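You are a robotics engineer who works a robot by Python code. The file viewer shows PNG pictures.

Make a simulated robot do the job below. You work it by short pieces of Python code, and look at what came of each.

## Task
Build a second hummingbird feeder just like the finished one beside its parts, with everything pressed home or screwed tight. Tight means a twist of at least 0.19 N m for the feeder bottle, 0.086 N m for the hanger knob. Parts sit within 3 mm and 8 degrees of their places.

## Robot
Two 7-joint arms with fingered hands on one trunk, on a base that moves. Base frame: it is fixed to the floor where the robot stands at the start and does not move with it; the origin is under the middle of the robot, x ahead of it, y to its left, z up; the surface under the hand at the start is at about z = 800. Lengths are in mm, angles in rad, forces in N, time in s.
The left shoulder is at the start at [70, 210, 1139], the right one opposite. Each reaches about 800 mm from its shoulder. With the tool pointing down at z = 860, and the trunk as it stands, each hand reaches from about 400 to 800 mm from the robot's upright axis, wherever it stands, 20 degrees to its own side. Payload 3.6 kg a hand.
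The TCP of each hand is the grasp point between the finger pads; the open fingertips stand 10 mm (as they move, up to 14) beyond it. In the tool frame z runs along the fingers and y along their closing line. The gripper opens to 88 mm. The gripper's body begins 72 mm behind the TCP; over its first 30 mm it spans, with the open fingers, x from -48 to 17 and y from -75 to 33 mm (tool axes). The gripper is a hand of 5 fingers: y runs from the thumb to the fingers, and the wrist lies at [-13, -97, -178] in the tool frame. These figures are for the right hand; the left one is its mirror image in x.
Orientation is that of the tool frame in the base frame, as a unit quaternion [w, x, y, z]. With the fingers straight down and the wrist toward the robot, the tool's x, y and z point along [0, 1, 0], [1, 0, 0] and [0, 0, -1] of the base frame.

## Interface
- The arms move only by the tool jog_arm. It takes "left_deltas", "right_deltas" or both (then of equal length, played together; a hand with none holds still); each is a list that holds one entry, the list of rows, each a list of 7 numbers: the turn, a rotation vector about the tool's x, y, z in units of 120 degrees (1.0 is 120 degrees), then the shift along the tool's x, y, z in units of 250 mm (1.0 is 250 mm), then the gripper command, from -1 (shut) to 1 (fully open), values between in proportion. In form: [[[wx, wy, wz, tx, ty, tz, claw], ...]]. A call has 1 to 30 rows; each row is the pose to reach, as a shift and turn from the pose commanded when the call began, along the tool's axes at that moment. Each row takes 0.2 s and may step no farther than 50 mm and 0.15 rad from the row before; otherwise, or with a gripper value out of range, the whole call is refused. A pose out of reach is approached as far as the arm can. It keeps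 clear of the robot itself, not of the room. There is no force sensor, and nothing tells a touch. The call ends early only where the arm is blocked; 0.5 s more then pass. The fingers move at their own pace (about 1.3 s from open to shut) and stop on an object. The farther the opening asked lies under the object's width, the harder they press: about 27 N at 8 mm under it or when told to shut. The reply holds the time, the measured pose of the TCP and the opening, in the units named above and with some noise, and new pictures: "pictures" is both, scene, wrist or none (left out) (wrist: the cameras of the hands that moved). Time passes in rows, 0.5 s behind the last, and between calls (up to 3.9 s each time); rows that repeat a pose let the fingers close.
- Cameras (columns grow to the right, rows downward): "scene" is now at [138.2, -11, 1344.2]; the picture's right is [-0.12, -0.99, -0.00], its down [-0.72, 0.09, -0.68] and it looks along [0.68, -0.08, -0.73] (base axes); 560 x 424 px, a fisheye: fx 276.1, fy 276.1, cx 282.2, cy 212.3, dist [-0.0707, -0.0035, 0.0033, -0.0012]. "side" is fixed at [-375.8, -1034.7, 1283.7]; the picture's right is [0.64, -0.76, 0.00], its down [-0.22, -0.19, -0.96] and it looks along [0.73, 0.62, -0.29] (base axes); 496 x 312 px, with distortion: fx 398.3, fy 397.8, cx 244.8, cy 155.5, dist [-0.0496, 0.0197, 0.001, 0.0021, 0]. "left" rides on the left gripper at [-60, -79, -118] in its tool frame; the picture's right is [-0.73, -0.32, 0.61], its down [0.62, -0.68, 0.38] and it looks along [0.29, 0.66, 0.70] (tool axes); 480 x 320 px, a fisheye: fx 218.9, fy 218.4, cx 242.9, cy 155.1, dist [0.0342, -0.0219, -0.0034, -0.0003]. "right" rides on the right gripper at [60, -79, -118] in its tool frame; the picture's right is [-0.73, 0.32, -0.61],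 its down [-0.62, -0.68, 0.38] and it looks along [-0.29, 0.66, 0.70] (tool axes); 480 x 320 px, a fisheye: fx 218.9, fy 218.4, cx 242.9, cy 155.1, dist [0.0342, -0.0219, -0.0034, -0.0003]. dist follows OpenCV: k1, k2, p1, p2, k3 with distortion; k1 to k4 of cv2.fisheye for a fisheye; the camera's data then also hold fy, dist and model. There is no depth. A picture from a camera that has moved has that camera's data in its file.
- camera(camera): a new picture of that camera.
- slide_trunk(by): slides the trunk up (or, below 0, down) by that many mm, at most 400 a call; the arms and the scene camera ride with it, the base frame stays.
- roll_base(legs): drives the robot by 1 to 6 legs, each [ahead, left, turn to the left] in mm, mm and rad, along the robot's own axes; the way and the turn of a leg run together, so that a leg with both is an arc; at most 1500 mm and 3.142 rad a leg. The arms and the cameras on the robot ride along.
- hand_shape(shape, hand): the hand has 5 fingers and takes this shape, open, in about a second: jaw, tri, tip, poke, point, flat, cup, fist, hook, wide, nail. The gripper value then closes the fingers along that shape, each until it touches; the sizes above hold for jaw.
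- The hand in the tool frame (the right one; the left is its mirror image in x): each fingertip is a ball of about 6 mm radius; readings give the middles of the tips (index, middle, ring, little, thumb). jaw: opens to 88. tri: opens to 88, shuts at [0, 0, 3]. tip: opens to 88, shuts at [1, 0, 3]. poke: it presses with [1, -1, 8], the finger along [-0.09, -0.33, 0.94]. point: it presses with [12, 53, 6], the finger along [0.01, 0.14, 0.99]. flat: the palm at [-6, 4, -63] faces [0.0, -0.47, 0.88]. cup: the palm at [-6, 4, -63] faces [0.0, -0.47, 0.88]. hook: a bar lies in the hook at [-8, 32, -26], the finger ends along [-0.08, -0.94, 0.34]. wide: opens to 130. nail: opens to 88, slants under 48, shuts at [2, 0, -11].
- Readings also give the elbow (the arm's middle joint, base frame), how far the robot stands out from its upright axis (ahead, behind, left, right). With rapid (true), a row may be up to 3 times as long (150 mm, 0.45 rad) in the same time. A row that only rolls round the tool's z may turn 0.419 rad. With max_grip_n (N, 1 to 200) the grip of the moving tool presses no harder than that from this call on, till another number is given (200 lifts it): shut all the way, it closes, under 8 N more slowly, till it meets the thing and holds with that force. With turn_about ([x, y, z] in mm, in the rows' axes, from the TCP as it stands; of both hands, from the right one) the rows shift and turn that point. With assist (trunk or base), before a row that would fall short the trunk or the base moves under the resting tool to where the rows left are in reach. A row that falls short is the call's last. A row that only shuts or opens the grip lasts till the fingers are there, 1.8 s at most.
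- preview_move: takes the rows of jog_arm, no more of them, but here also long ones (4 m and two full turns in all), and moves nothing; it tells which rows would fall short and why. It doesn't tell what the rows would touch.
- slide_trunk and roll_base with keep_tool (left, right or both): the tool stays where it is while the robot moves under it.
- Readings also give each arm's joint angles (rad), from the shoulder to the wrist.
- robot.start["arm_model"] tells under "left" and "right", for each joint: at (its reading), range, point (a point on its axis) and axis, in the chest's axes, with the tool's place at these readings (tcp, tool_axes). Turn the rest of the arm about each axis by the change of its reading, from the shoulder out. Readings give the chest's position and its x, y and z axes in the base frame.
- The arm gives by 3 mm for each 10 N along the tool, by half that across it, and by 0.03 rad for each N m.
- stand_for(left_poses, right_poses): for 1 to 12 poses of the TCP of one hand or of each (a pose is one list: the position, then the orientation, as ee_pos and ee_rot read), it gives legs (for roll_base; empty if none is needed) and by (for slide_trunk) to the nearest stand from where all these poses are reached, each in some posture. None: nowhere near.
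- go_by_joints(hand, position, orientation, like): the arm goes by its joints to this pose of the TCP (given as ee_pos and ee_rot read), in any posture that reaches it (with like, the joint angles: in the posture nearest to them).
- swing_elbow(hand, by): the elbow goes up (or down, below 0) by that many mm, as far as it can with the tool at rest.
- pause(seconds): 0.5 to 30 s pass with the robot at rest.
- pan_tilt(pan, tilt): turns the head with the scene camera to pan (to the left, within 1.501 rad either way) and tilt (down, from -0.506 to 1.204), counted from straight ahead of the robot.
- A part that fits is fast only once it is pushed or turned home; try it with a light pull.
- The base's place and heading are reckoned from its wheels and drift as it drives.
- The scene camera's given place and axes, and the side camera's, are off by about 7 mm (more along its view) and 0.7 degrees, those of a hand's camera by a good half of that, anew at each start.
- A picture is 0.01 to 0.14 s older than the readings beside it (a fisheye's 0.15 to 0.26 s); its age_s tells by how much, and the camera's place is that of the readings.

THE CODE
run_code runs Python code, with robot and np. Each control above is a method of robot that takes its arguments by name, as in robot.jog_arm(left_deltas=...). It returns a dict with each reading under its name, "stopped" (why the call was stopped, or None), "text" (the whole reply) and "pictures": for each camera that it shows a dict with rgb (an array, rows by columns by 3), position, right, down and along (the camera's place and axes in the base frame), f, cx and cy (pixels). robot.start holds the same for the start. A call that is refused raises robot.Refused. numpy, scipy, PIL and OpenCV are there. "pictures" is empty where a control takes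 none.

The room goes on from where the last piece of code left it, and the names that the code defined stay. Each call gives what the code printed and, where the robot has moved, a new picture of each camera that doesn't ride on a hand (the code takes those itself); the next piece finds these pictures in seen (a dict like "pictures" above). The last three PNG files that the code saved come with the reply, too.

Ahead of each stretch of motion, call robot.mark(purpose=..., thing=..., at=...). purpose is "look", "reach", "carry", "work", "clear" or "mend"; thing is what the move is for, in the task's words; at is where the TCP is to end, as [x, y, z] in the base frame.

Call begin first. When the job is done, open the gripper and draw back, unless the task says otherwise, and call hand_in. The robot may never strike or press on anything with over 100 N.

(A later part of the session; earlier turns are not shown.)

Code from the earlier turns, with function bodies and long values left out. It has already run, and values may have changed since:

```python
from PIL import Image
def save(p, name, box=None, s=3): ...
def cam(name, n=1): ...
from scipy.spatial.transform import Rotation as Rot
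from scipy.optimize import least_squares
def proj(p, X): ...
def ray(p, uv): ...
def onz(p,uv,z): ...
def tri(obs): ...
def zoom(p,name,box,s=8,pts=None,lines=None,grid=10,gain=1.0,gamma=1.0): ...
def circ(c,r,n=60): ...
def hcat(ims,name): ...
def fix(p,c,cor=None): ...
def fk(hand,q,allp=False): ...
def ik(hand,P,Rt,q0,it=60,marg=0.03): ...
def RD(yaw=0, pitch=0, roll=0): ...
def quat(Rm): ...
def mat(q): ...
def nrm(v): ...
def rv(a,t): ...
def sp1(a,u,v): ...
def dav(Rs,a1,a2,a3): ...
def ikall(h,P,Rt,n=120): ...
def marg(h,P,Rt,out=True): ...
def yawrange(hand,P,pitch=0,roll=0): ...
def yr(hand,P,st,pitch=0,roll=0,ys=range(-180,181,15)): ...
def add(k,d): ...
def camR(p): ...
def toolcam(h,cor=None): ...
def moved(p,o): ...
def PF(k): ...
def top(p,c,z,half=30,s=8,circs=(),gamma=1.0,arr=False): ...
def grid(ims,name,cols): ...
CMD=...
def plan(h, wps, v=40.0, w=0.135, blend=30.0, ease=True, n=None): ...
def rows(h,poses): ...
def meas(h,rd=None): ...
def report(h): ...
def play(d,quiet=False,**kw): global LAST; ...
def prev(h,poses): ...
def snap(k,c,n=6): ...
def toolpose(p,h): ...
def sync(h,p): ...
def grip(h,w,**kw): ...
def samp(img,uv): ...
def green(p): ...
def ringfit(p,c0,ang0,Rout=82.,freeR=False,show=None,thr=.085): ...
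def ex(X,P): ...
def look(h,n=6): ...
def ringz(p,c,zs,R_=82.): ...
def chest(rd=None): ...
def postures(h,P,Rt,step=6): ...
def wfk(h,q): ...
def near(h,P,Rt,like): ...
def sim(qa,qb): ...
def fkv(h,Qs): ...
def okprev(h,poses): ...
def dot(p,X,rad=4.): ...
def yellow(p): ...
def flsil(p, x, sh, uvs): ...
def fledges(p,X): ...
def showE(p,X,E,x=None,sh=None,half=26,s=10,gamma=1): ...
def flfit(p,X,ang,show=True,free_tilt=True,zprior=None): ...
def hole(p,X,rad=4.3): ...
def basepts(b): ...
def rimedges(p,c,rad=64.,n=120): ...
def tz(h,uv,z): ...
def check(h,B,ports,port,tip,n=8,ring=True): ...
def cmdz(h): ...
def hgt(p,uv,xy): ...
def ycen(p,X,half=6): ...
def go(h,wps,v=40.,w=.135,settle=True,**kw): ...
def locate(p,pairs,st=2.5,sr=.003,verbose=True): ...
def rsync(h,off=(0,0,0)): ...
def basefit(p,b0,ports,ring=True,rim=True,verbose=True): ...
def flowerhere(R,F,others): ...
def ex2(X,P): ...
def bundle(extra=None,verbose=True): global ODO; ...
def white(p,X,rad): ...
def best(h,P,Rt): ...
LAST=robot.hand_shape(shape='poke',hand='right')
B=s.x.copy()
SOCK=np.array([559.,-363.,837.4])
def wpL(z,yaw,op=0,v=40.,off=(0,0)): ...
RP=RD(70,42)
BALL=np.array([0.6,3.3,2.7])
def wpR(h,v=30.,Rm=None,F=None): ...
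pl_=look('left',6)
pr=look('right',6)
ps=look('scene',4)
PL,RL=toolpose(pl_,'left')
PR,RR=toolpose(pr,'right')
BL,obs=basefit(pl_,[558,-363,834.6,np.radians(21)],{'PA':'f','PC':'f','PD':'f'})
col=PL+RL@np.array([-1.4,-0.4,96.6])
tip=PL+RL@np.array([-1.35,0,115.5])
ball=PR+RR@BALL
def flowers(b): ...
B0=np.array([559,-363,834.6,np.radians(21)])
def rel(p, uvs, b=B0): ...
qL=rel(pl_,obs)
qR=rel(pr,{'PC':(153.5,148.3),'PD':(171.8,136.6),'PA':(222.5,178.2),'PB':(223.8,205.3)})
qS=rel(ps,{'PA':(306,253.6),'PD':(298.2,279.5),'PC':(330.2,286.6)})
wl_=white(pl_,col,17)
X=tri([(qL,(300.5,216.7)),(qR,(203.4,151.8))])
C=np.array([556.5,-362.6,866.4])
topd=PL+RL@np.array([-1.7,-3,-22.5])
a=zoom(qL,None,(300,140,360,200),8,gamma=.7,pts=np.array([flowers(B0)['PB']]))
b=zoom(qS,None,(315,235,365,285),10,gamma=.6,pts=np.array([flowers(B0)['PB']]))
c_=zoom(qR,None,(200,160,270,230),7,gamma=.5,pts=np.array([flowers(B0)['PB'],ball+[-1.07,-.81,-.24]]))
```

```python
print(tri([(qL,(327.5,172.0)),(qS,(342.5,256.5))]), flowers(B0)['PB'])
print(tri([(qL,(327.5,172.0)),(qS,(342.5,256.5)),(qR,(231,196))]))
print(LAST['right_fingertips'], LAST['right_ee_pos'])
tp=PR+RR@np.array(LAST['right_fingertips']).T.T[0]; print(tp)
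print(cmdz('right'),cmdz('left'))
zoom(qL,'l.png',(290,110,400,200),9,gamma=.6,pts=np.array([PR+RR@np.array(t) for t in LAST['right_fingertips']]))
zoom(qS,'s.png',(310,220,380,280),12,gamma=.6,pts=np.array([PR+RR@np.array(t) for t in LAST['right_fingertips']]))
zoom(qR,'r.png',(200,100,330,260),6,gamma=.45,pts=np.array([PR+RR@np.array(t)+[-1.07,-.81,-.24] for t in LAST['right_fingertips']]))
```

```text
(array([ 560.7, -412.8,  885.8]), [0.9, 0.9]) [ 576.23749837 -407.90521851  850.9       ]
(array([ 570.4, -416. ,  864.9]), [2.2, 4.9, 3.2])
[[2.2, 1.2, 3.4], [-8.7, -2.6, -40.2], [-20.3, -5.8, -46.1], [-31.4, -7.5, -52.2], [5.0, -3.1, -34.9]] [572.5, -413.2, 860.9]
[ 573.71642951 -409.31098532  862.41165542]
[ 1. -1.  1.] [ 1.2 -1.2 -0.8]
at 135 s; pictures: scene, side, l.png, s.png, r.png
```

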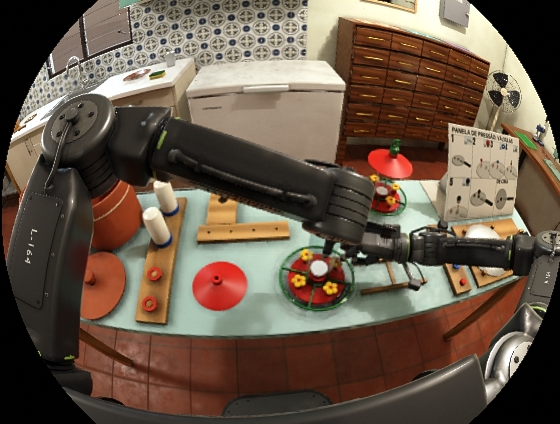

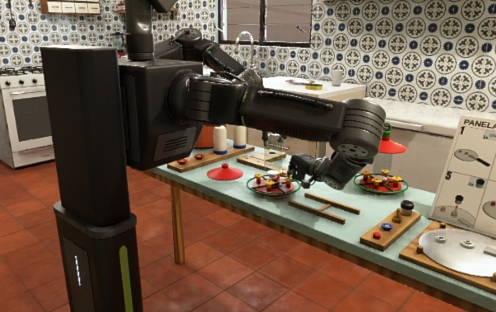

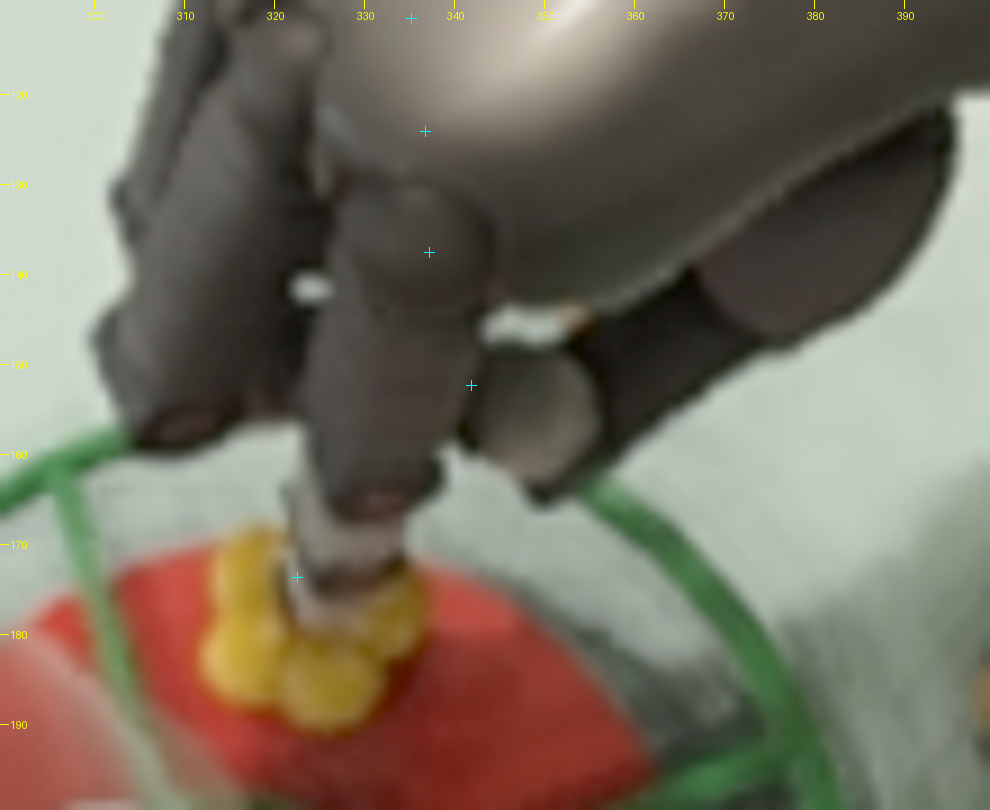

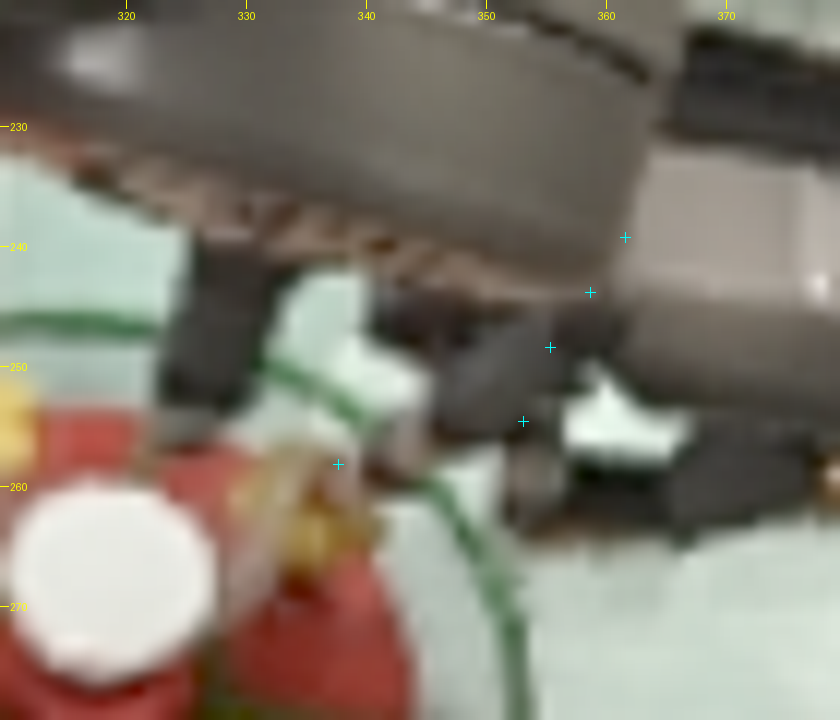

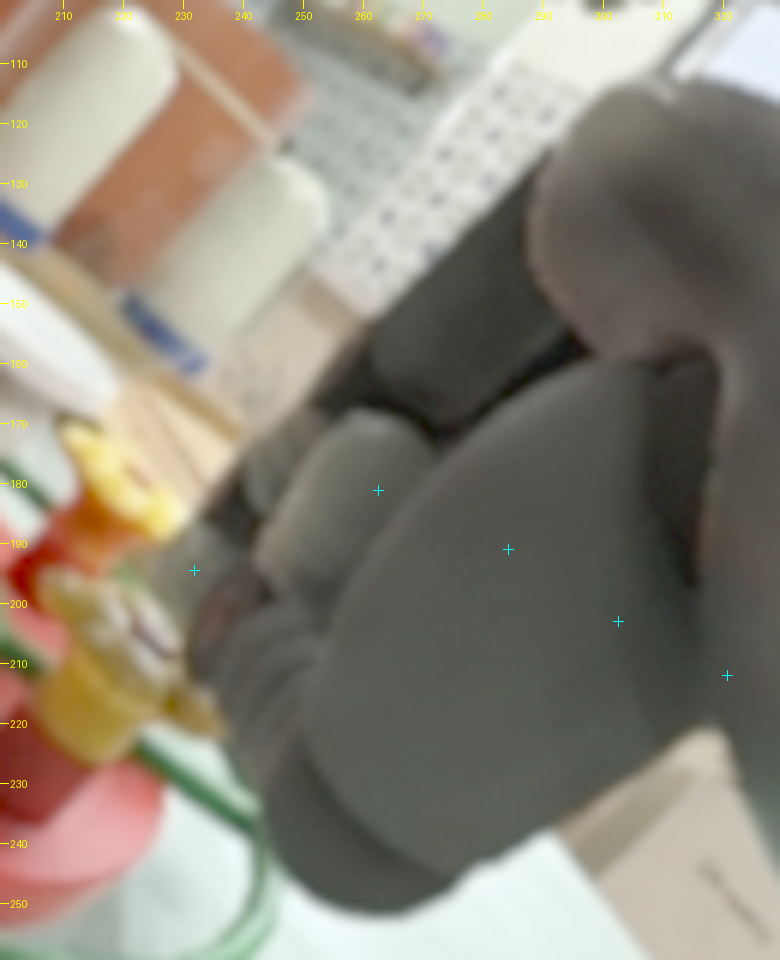

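```python
bl=tri([(qL,(326,174.5)),(qS,(338.5,259.3)),(qR,(230,196))]); print(bl)
BALL=np.array([2.2,1.2,3.4])
FB=flowers(B0)['PB']
dR=FB+[0,0,6+3.5]-bl[0]; print(dR)
# left: shift and a one degree tilt about the collar
Rt=Rot.from_euler('y',1.0,degrees=True).as_matrix()
p0,R0=CMD['left'][0].copy(),CMD['left'][1].copy()
cv=R0@np.array([-1.4,-.4,104])
p1=p0+cv-Rt@cv+[2.0,-0.5,-10.0]
print(p0,p1)
plL=plan('left',[(p1,Rt@R0,0,4)]); plL.append(plL[-1])
plR=plan('right',[(CMD['right'][0]+dR*[0.85,0.85,1],None,88,3)],n=len(plL)-1); plR.append(plR[-1])
assert okprev('left',plL) and okprev('right',plR)
robot.mark(purpose='carry',thing='feeder bottle',at=[float(x) for x in p1])
play({'left':plL,'right':plR})
def three(n=6):
    global pl_,pr,ps,qL,qR,qS
    pl_=look('left',n); pr=look('right',n); ps=look('scene',n)
three()
F=flowers(B0)
qL=rel(pl_,{k:dot(pl_,F[k]) for k in ('PA','PC','PD')})
zoom(qL,'l.png',(245,145,395,295),6,pts=np.array(list(F.values())))
zoom(pr,'r.png',(125,115,245,235),8,gamma=.7,pts=np.array(list(F.values())))
```

```text
(array([ 571.3, -410.9,  860.8]), [0.4, 0.4, 0.0])
[ 4.93749837  2.99478149 -0.4       ]
[ 559.440069   -361.65599878  962.        ] [ 563.25502225 -362.15599878  951.97304258]
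left t 136.1 pos [ 561.7 -361.8  952.2] err [-1.6  0.4  0.2] roterr [-0.002 -0.006 -0.005] w 44.8 q [1.888, -0.03, -1.845, 1.862, 1.15, -1.316, 1.831] stopped None
right t 136.1 pos [ 577.5 -412.   860.9] err [-1.3 -1.8 -2. ] roterr [ 0.005  0.003 -0.003] w 0.0 q [1.386, 1.262, -2.058, 1.857, 0.325, 0.634, 0.754] stopped None
shift [-0.28 -0.07  0.36] res [-0.06  0.17  0.03 -0.27  0.    0.15]
at 136 s; pictures: scene, side, l.png, r.png
```

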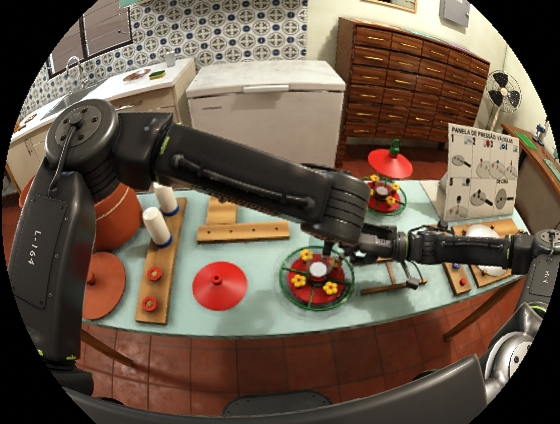

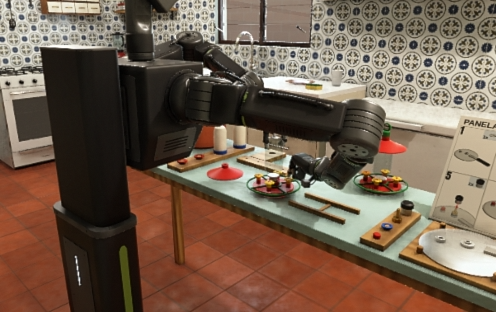

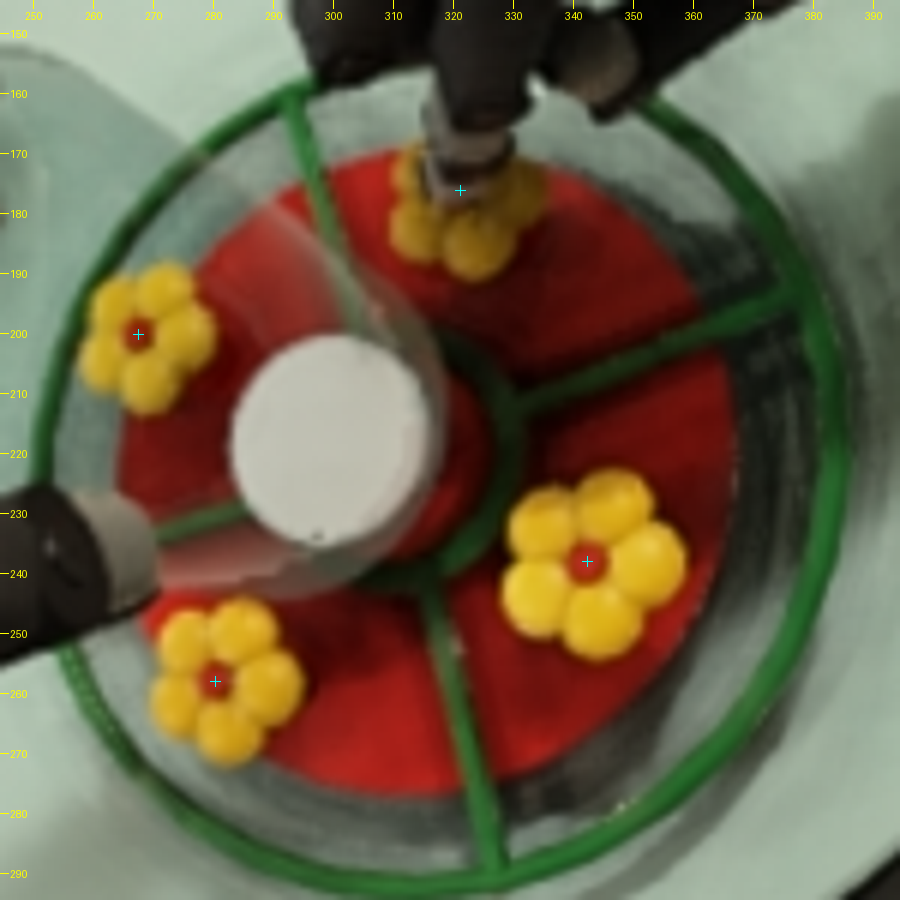

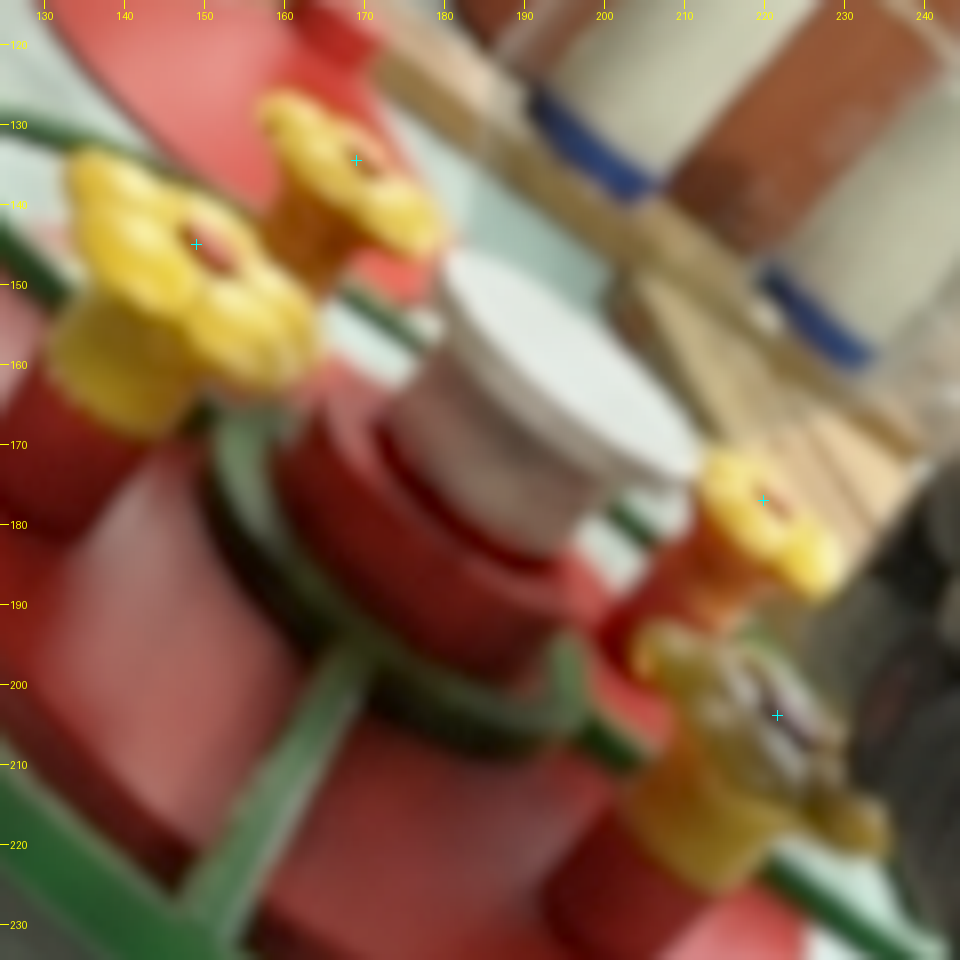

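```python
qR=rel(pr,{'PC':(150.4,145.6),'PD':(169.8,134.3),'PA':(221.7,177.3),'PB':(222,203.8)})
qS=rel(ps,{k:dot(ps,F[k]) for k in ('PA','PC','PD')})
wl_=white(pl_,PL*0+[559,-363,856],17); print(wl_)
C,res=tri([(qL,wl_[0]),(qR,(196.2,160.0))]); print(C,res)
zoom(qR,'r.png',(155,135,225,205),13,gamma=.8,lines=[circ(C,17.5),circ(C-[0,0,16],12.5),circ(np.r_[B0[:2],837.4],13.5)])
zoom(qR,'r2.png',(155,135,225,205),13,gamma=.8)
```

```text
shift [-0.91 -0.24 -0.31] res [-0.03 -0.35  0.09  0.48 -1.07 -0.14  0.74  0.11]
shift [-2.37 -0.71  0.94] res [-0.01 -0.06  0.02  0.07 -0.   -0.  ]
(array([299.64642622, 217.87203293]), np.float64(17.21242838523792))
[ 559.  -362.7  856.2] [0.5, 0.5]
at 136 s; pictures: r.png, r2.png
```

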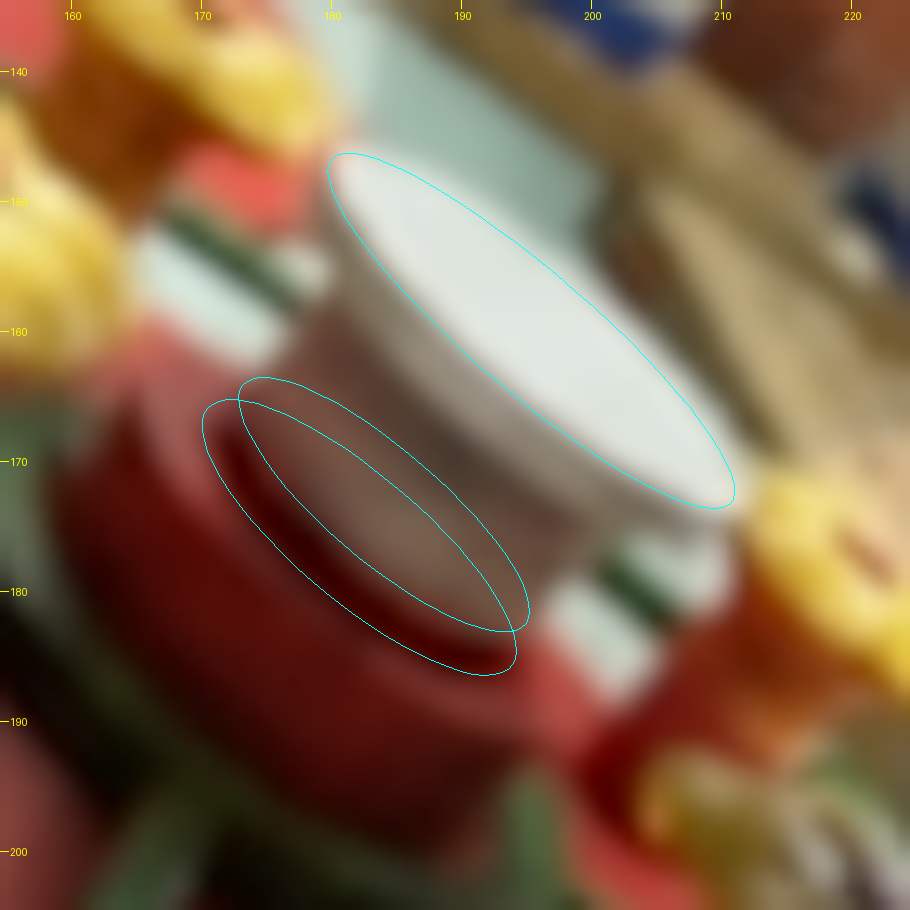

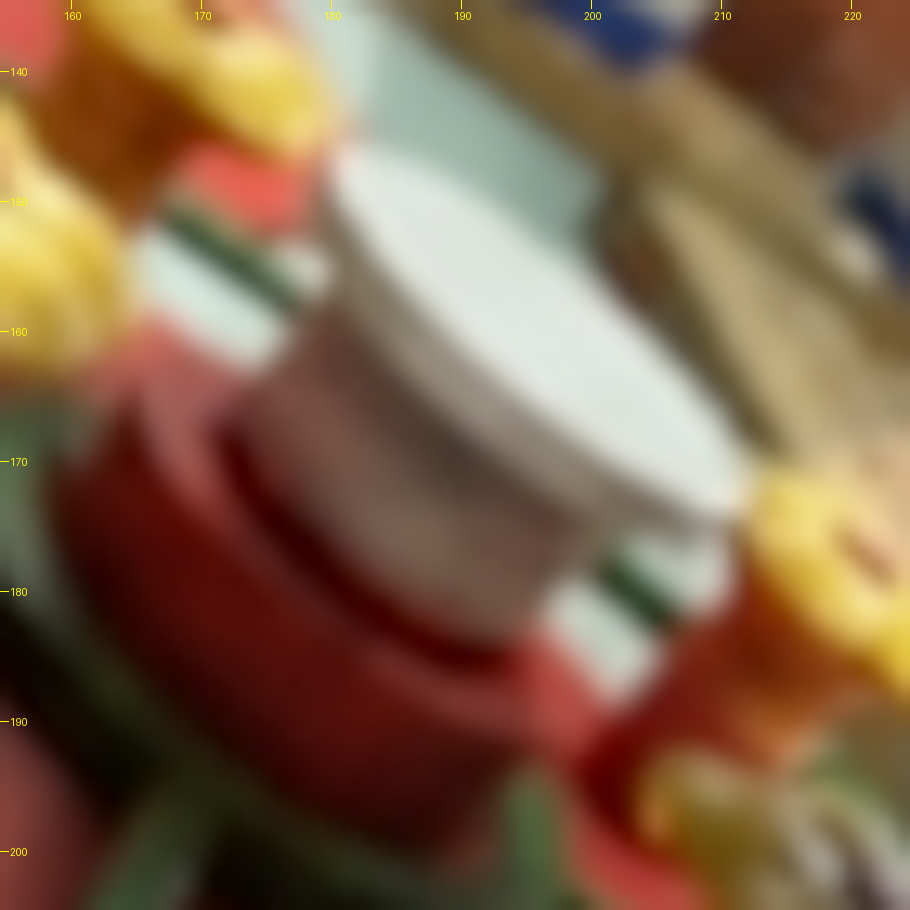

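```python
p0,R0=CMD['left'][0].copy(),CMD['left'][1].copy()
plL=[(p0+[0,-.2,-d],R0,0) for d in (2,4.5,7,9,10,10,10,10)]
r0=CMD['right'][0].copy()
plR=[(r0+[0,0.8,-d],RP,88) for d in (0,0,1,2.5,4.5,6.5,8.5,9.5)]
assert okprev('left',plL) and okprev('right',plR)
robot.mark(purpose='carry',thing='feeder bottle',at=[float(x) for x in plL[-1][0]])
play({'left':plL,'right':plR})
print(cmdz('left'),cmdz('right'),LAST['right_fingertips'][0])
three()
qL=rel(pl_,{k:dot(pl_,F[k]) for k in ('PA','PC','PD')})
wl_=white(pl_,np.array([559,-363,847.]),17); print(wl_)
zoom(qL,'l.png',(245,145,395,295),6,pts=np.array(list(F.values())))
zoom(pr,'r.png',(125,115,245,235),8,gamma=.7,pts=np.array(list(F.values())))
```

```text
left t 138.2 pos [ 562.3 -361.5  944.8] err [-1.   0.9  2.8] roterr [-0.002 -0.006 -0.005] w 44.9 q [1.855, -0.031, -1.848, 1.859, 1.117, -1.326, 1.834] stopped None
right t 138.2 pos [ 578.2 -411.8  854.7] err [-0.6 -2.4  1.3] roterr [ 0.007 -0.    -0.002] w 0.0 q [1.354, 1.246, -2.049, 1.836, 0.342, 0.646, 0.724] stopped None
[-0.1 -0.5 -2.5] [-0.   1.2 -2.8] [2.4, 2.1, 2.8]
shift [-0.48  0.28  0.53] res [ 0.    0.02 -0.03 -0.14  0.02  0.15]
(array([299.18837704, 217.88041845]), np.float64(17.07439493777207))
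at 138 s; pictures: scene, side, l.png, r.png
```

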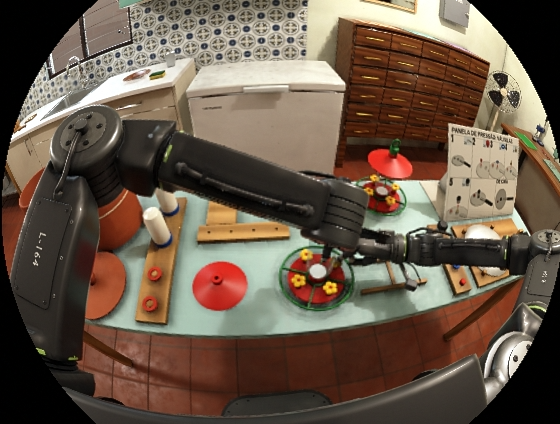

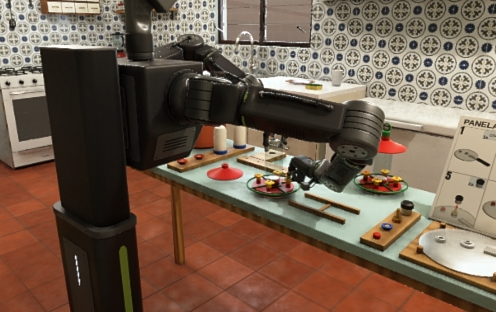

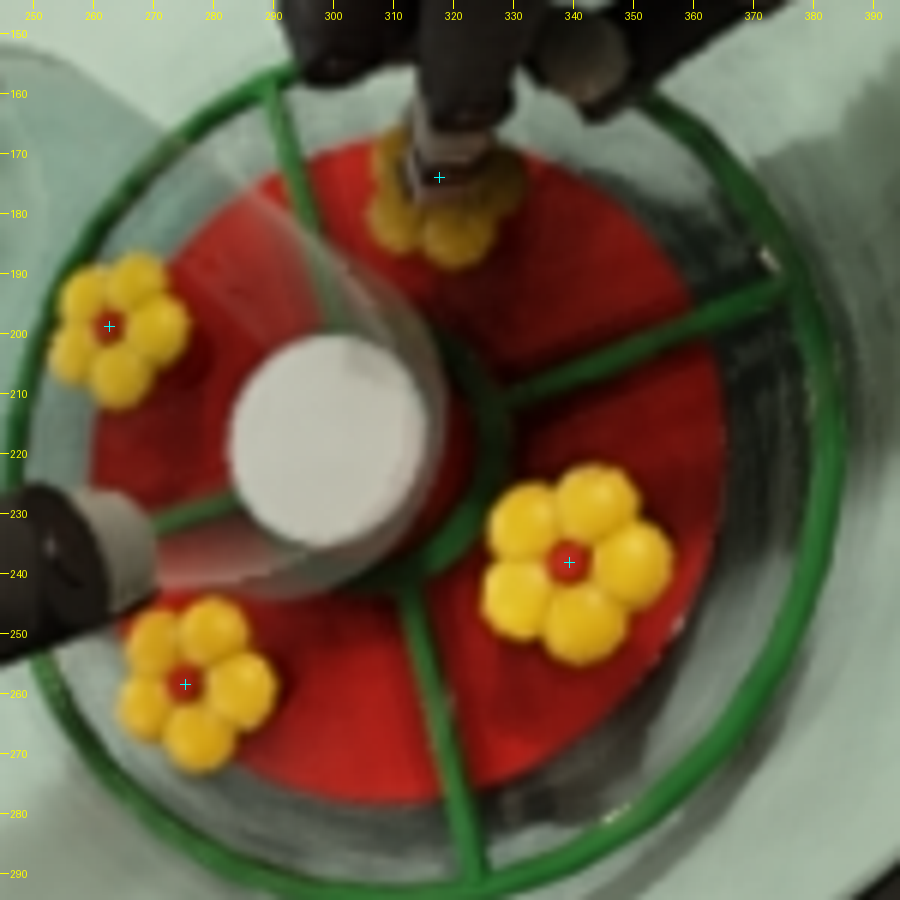

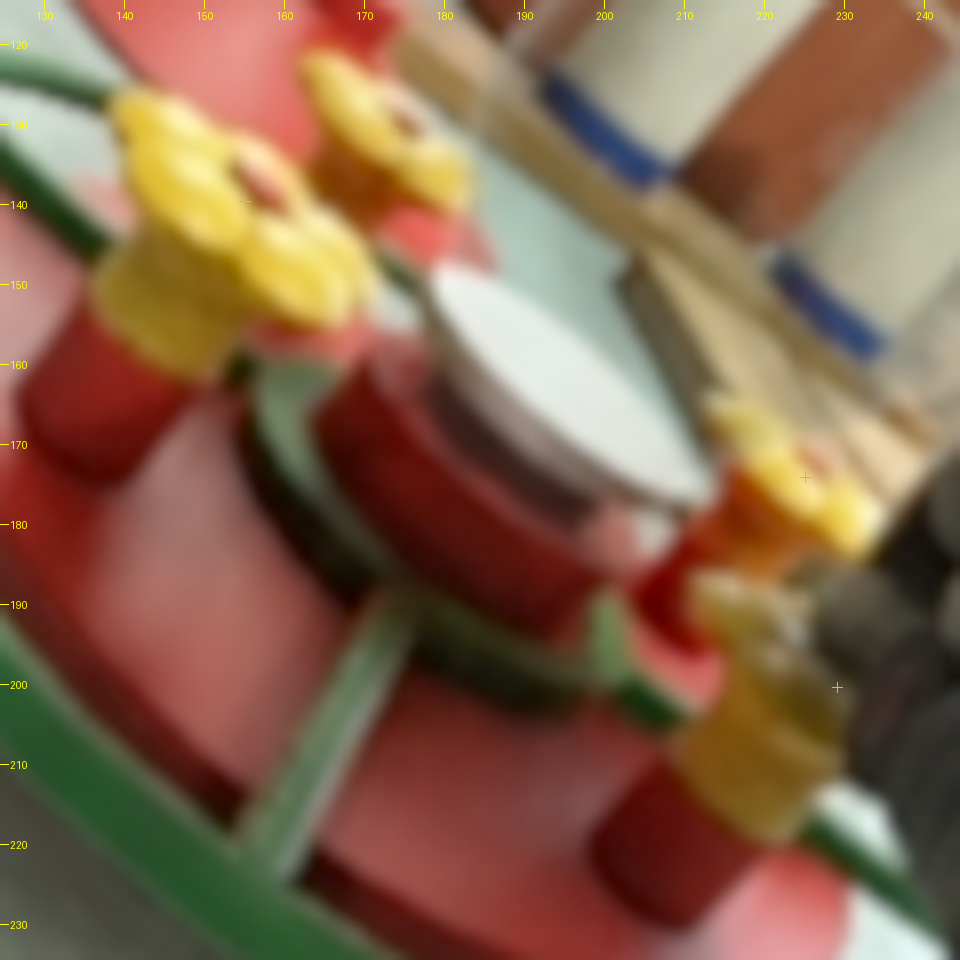

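```python
PL,RL=toolpose(qL,'left'); print('real TCP',PL, 'cmd',CMD['left'][0])
AX=CMD['left'][0][:2]+(SOCK[:2]-PL[:2])+np.array([-0.5,0.3]); print('axis in cmd frame',AX)
def turn(h,ax,deg,dz=0,w=0.14,op=None,ease=True):
    p0,R0,g=CMD[h]; g=g if op is None else op
    a=np.radians(deg); n=int(np.ceil(abs(a)/w))+(2 if ease else 0)
    if ease:
        s=np.ones(n); s[0]=.45; s[-1]=.25; s[-2]=.65; s[1]=.9
    else: s=np.ones(n)
    s=np.cumsum(s)/s.sum(); out=[]
    for t in s:
        Rz=Rot.from_euler('z',a*t).as_matrix(); c0=np.r_[ax,p0[2]]
        out.append((c0+Rz@(p0-c0)+[0,0,dz*t],Rz@R0,g))
    return out
plL=turn('left',AX,-130,-1.0)
r0=CMD['right'][0].copy()
plR=[(r0+[0,0,-d],RP,88) for d in (1,2)]
print(len(plL))
assert okprev('left',plL)
robot.mark(purpose='work',thing='feeder bottle',at=[float(x) for x in plL[-1][0]])
play({'left':plL,'right':plR})
print(cmdz('left'),cmdz('right'),LAST['right_fingertips'][0])
three()
Image.fromarray(pl_['rgb']).resize((960,640),Image.BICUBIC).save('l.png')
zoom(pr,'r.png',(125,115,245,235),8,gamma=.7)
```

```text
real TCP [ 560.05620126 -363.39093948  944.50863179] cmd [ 563.25502225 -362.35599878  941.97304258]
axis in cmd frame [ 561.69882098 -361.6650593 ]
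19
left t 142.4 pos [ 559.  -361.4  943.5] err [-1.2  1.   2.5] roterr [-0.006  0.003 -0.003] w 44.2 q [1.576, 0.012, -1.641, 1.265, 2.206, -1.295, -1.302] stopped None
right t 142.4 pos [ 577.1 -410.7  853.7] err [-1.7 -1.3  2.3] roterr [ 0.011 -0.001 -0.002] w 0.0 q [1.344, 1.241, -2.046, 1.827, 0.349, 0.651, 0.714] stopped None
[ 0.1 -0.5 -2.1] [ 0.9  0.2 -3.5] [3.4, 0.9, 3.2]
at 142 s; pictures: scene, side, l.png, r.png
```

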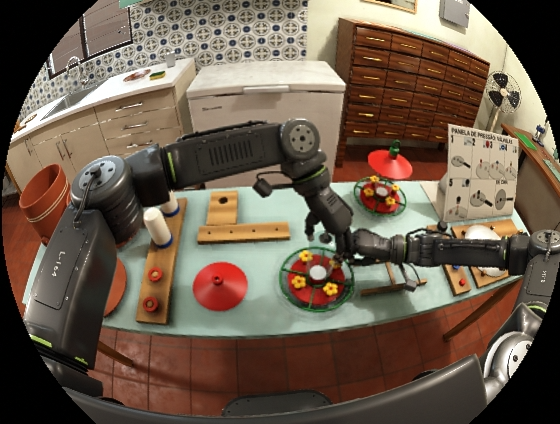

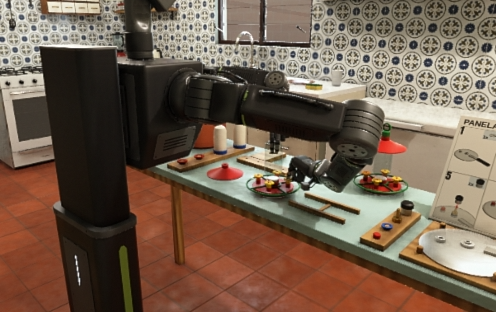

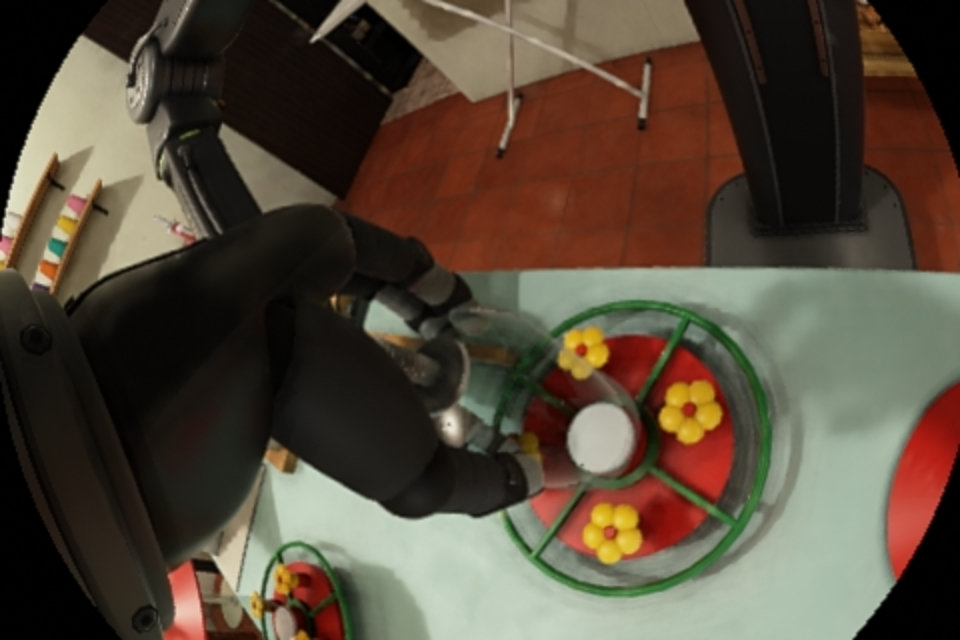

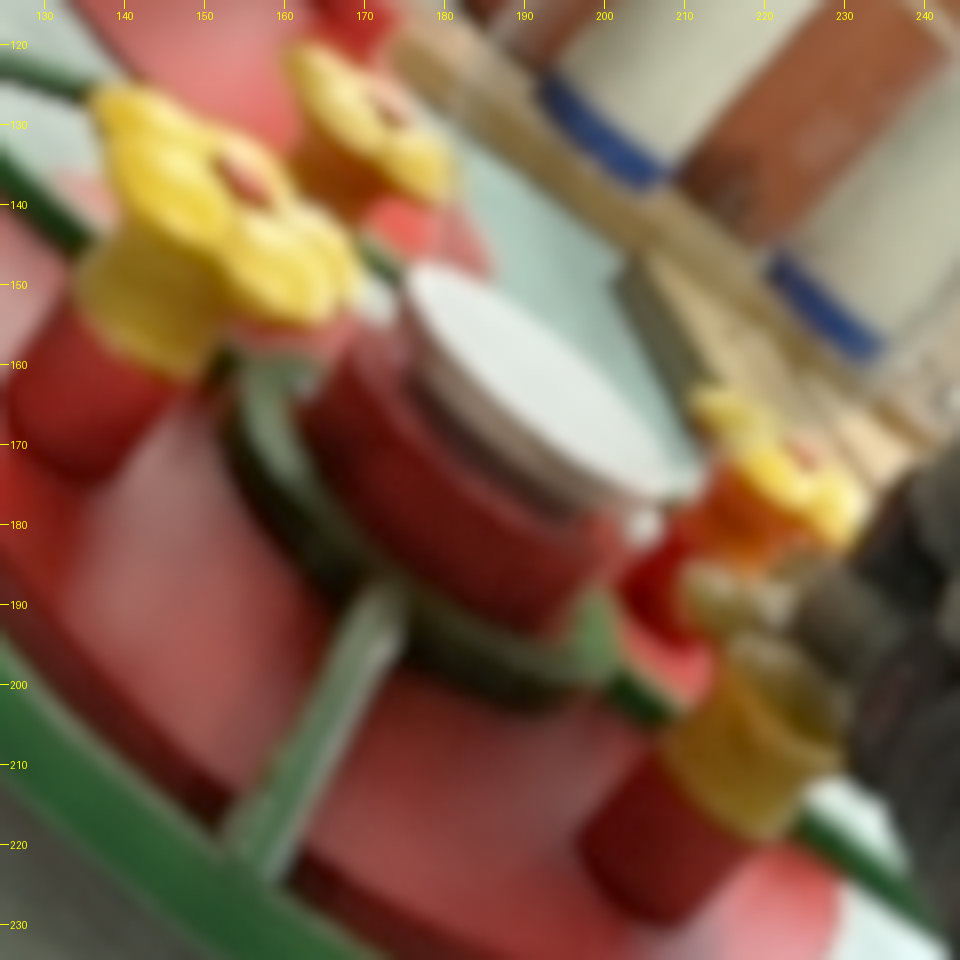

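```python
def status(ks=('PA','PC','PD')):
    global BL
    BL,obs=basefit(pl_,B0,{k:'f' for k in ks},rim=True)
    PL,RL=toolpose(pl_,'left')
    w=white(pl_,np.r_[BL[:2],846.],17)
    print('TCP cam',PL.round(1),'axis in tool',(RL.T@(np.r_[BL[:2],PL[2]]-PL)).round(1),'collar px',w[0].round(1),round(w[1],2),'h over port',round(hgt(pl_,w[0],BL[:2])[0]-BL[2],1) if isinstance(hgt(pl_,w[0],BL[:2]),tuple) else hgt(pl_,w[0],BL[:2])-BL[2])
    return PL,RL
PL,RL=status()
print(CMD['left'][0])
F=flowers(np.r_[BL[:2],834.6,BL[3]])
zoom(ps,'s.png',(270,190,380,320),7,gamma=.7,pts=np.array(list(F.values())))
zoom(pr,'r.png',(150,0,350,200),5,gamma=.7)
```

```text
ring c [ 558.7 -363.6  821.5] tilt [-0.1  0.7] ang 64.5 R 82.9 n 102 rms 0.2
base [ 558.7 -362.4  833.7] ang 20.1 sd [0.16 0.36 0.46] rim n 35 cost 13.4 res [-0.5 -0.5 -0.2  0.2 -0.4  0.1]
TCP cam [ 557.2 -362.7  943.4] axis in tool [ 0.8 -1.4  0. ] collar px [299.8 218.7] 17.15 h over port [ -274.82299297 -1196.10998858    10.01065075]
[ 560.16922375 -362.4130513   940.97304258]
at 142 s; pictures: s.png, r.png
```

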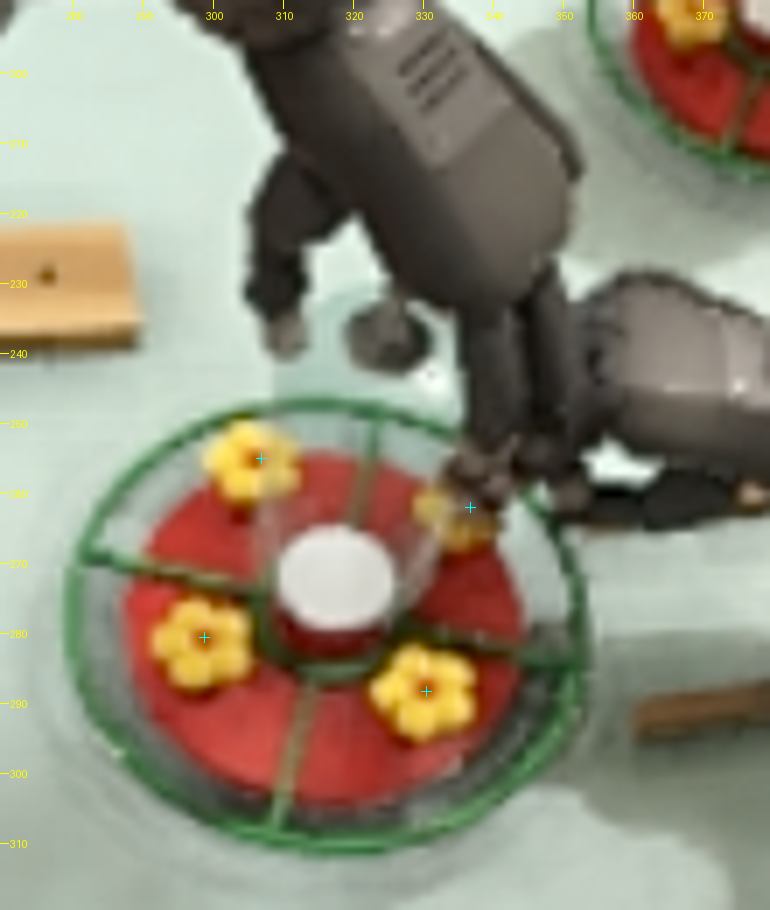

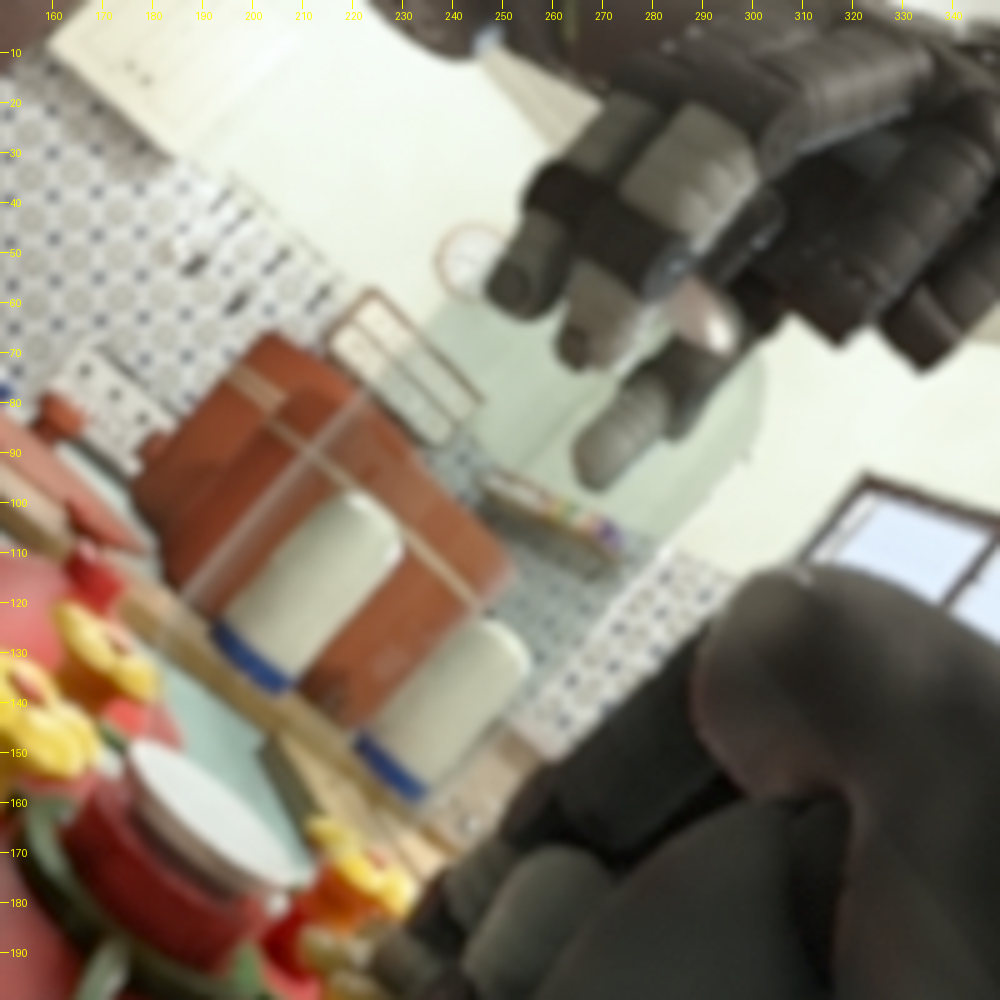

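```python
AX=np.array([561.5,-362.0])
def roll_rows(p,y0,y1,op,w=0.22):
    a=abs(np.radians(y1-y0)); n=int(np.ceil(a/w))+2
    s=np.ones(n); s[0]=.45; s[1]=.85; s[-1]=.25; s[-2]=.6; s=np.cumsum(s)/s.sum()
    return [(p,RD(y0+(y1-y0)*t),op) for t in s]
def regrip(z,y_from,y_to,op=63,N=8,h='left',ax=None,shut=0):
    ax=AX if ax is None else ax
    p0,R0,_=CMD[h]; p=np.r_[ax,z]
    pl=[(p0,R0,op),(p,RD(y_from+np.sign(y_to-y_from)*3),op)]+roll_rows(p,y_from+np.sign(y_to-y_from)*3,y_to,op)
    pl+=[(p,RD(y_to),op),(p,RD(y_to),shut)]
    assert okprev(h,pl)
    return play({h:pl},max_grip_n=N)
robot.mark(purpose='work',thing='feeder bottle',at=[*map(float,AX),942.])
regrip(943.0,-140,-10)
three(3); PL,RL=status()
zoom(pr,'r.png',(150,0,350,200),5,gamma=.7)
Image.fromarray(pl_['rgb']).resize((960,640),Image.BICUBIC).save('l.png')
print(LAST['left_fingertips'])
```

```text
left t 148.9 pos [ 560.  -361.5  943.5] err [-1.5  0.5  0.5] roterr [0.002 0.001 0.003] w 49.6 q [1.874, -0.042, -1.866, 1.866, 1.121, -1.319, 1.861] stopped None
ring c [ 561.1 -362.6  823.1] tilt [ 0.1 -0.1] ang 66.0 R 82.9 n 93 rms 0.35
base [ 560.5 -362.3  834.3] ang 21.6 sd [0.22 0.19 0.38] rim n 44 cost 14.5 res [ 0.3  0.2 -0.4 -0.   0.1 -0.1]
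TCP cam [ 560.3 -362.   945.4] axis in tool [-0.3  0.2 -0. ] collar px [300.8 217.3] 17.05 h over port [ -273.7600932  -1196.52293525    10.40427262]
[[-6.8, 30.6, 3.7], [7.5, 30.5, 3.1], [21.1, -6.7, -53.4], [30.5, -6.0, -58.2], [0.4, -31.1, 3.0]]
at 149 s; pictures: scene, side, r.png, l.png
```

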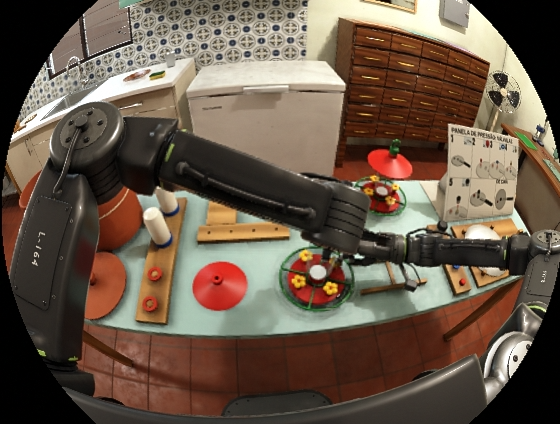

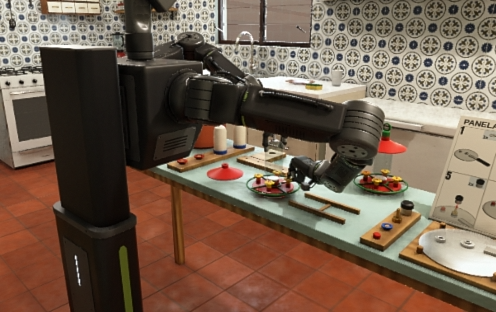

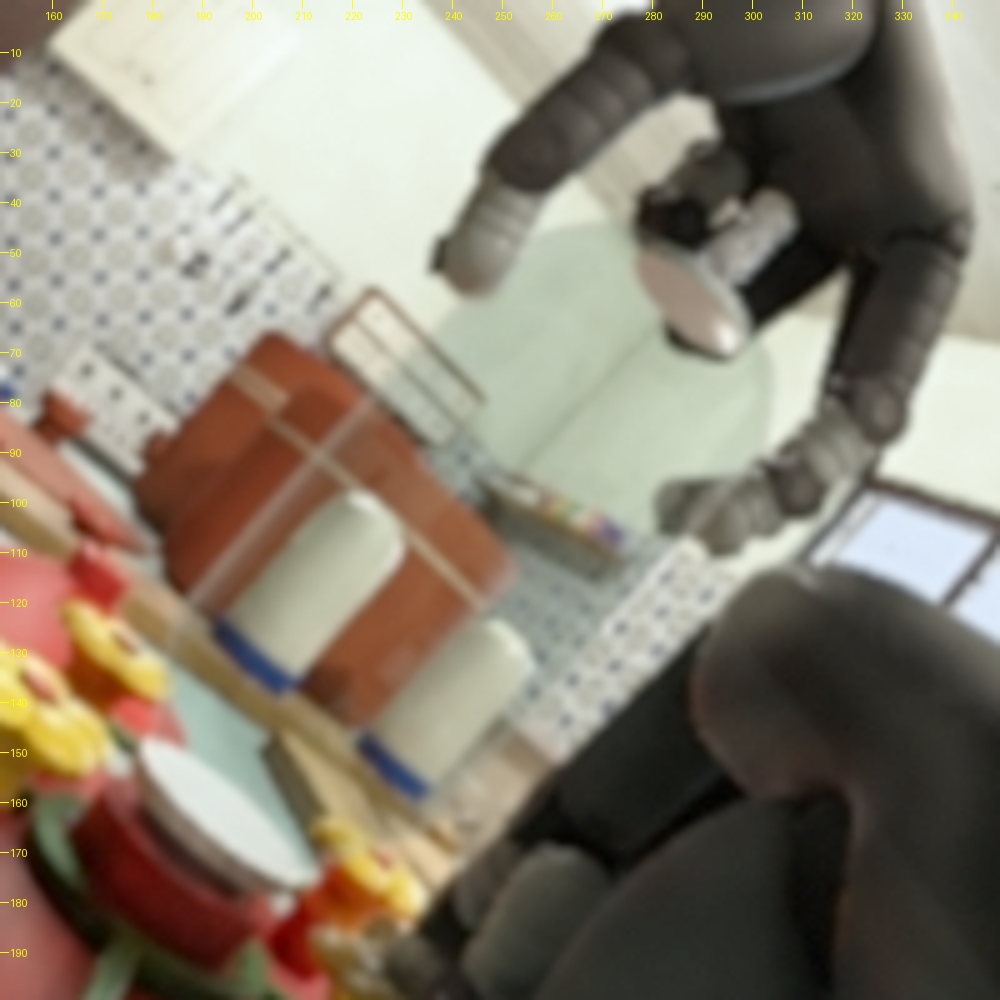

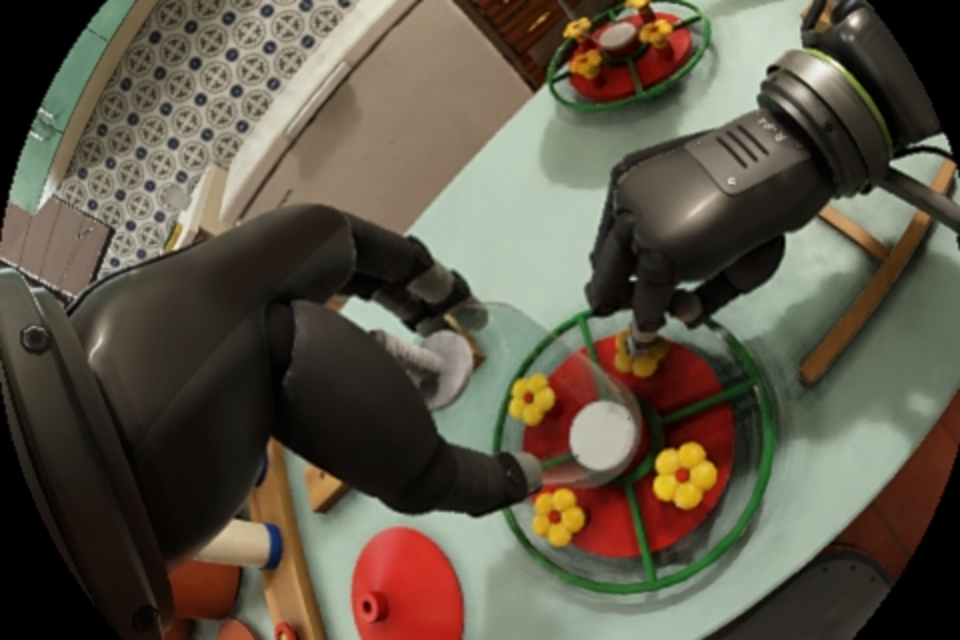

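```python
def stroke(deg=-130,dz=-1.8,w=.14,**kw):
    pl=turn('left',AX,deg,dz,w)
    assert okprev('left',pl)
    return play({'left':pl},**kw)
HIST=[]
def collar_view(tag):
    global pr
    im=zoom(pr,None,(160,135,225,200),7,gamma=.8); HIST.append(im); hcat(HIST[-3:]).save('h.png') if hcat.__code__.co_argcount==1 else hcat(HIST[-3:],'h.png')
three(6); collar_view(0)
stroke()
print(cmdz('left'),cmdz('right'))
three(6); PL,RL=status(); collar_view(1)
```

```text
left t 153.3 pos [ 560.7 -361.8  941.7] err [-0.8  0.2  0.5] roterr [-0.004  0.002 -0.003] w 48.5 q [1.583, 0.014, -1.655, 1.253, 2.238, -1.293, -1.326] stopped None
[-1.   0.1 -0.5] [-0.1  0.3 -3.3]
ring c [ 558.7 -362.   821.2] tilt [-0.1  0.9] ang 66.4 R 82.9 n 106 rms 0.22
base [ 558.7 -361.1  833.3] ang 21.7 sd [0.22 0.56 0.54] rim n 31 cost 17.1 res [-1.2 -0.5 -0.1  0.3 -0.6  0.2]
TCP cam [ 559.4 -361.4  942.1] axis in tool [-0.6  0.3  0. ] collar px [300.9 217.9] 17.17 h over port [ -274.27648219 -1194.49166768     8.37631886]
at 153 s; pictures: scene, side, h.png
```

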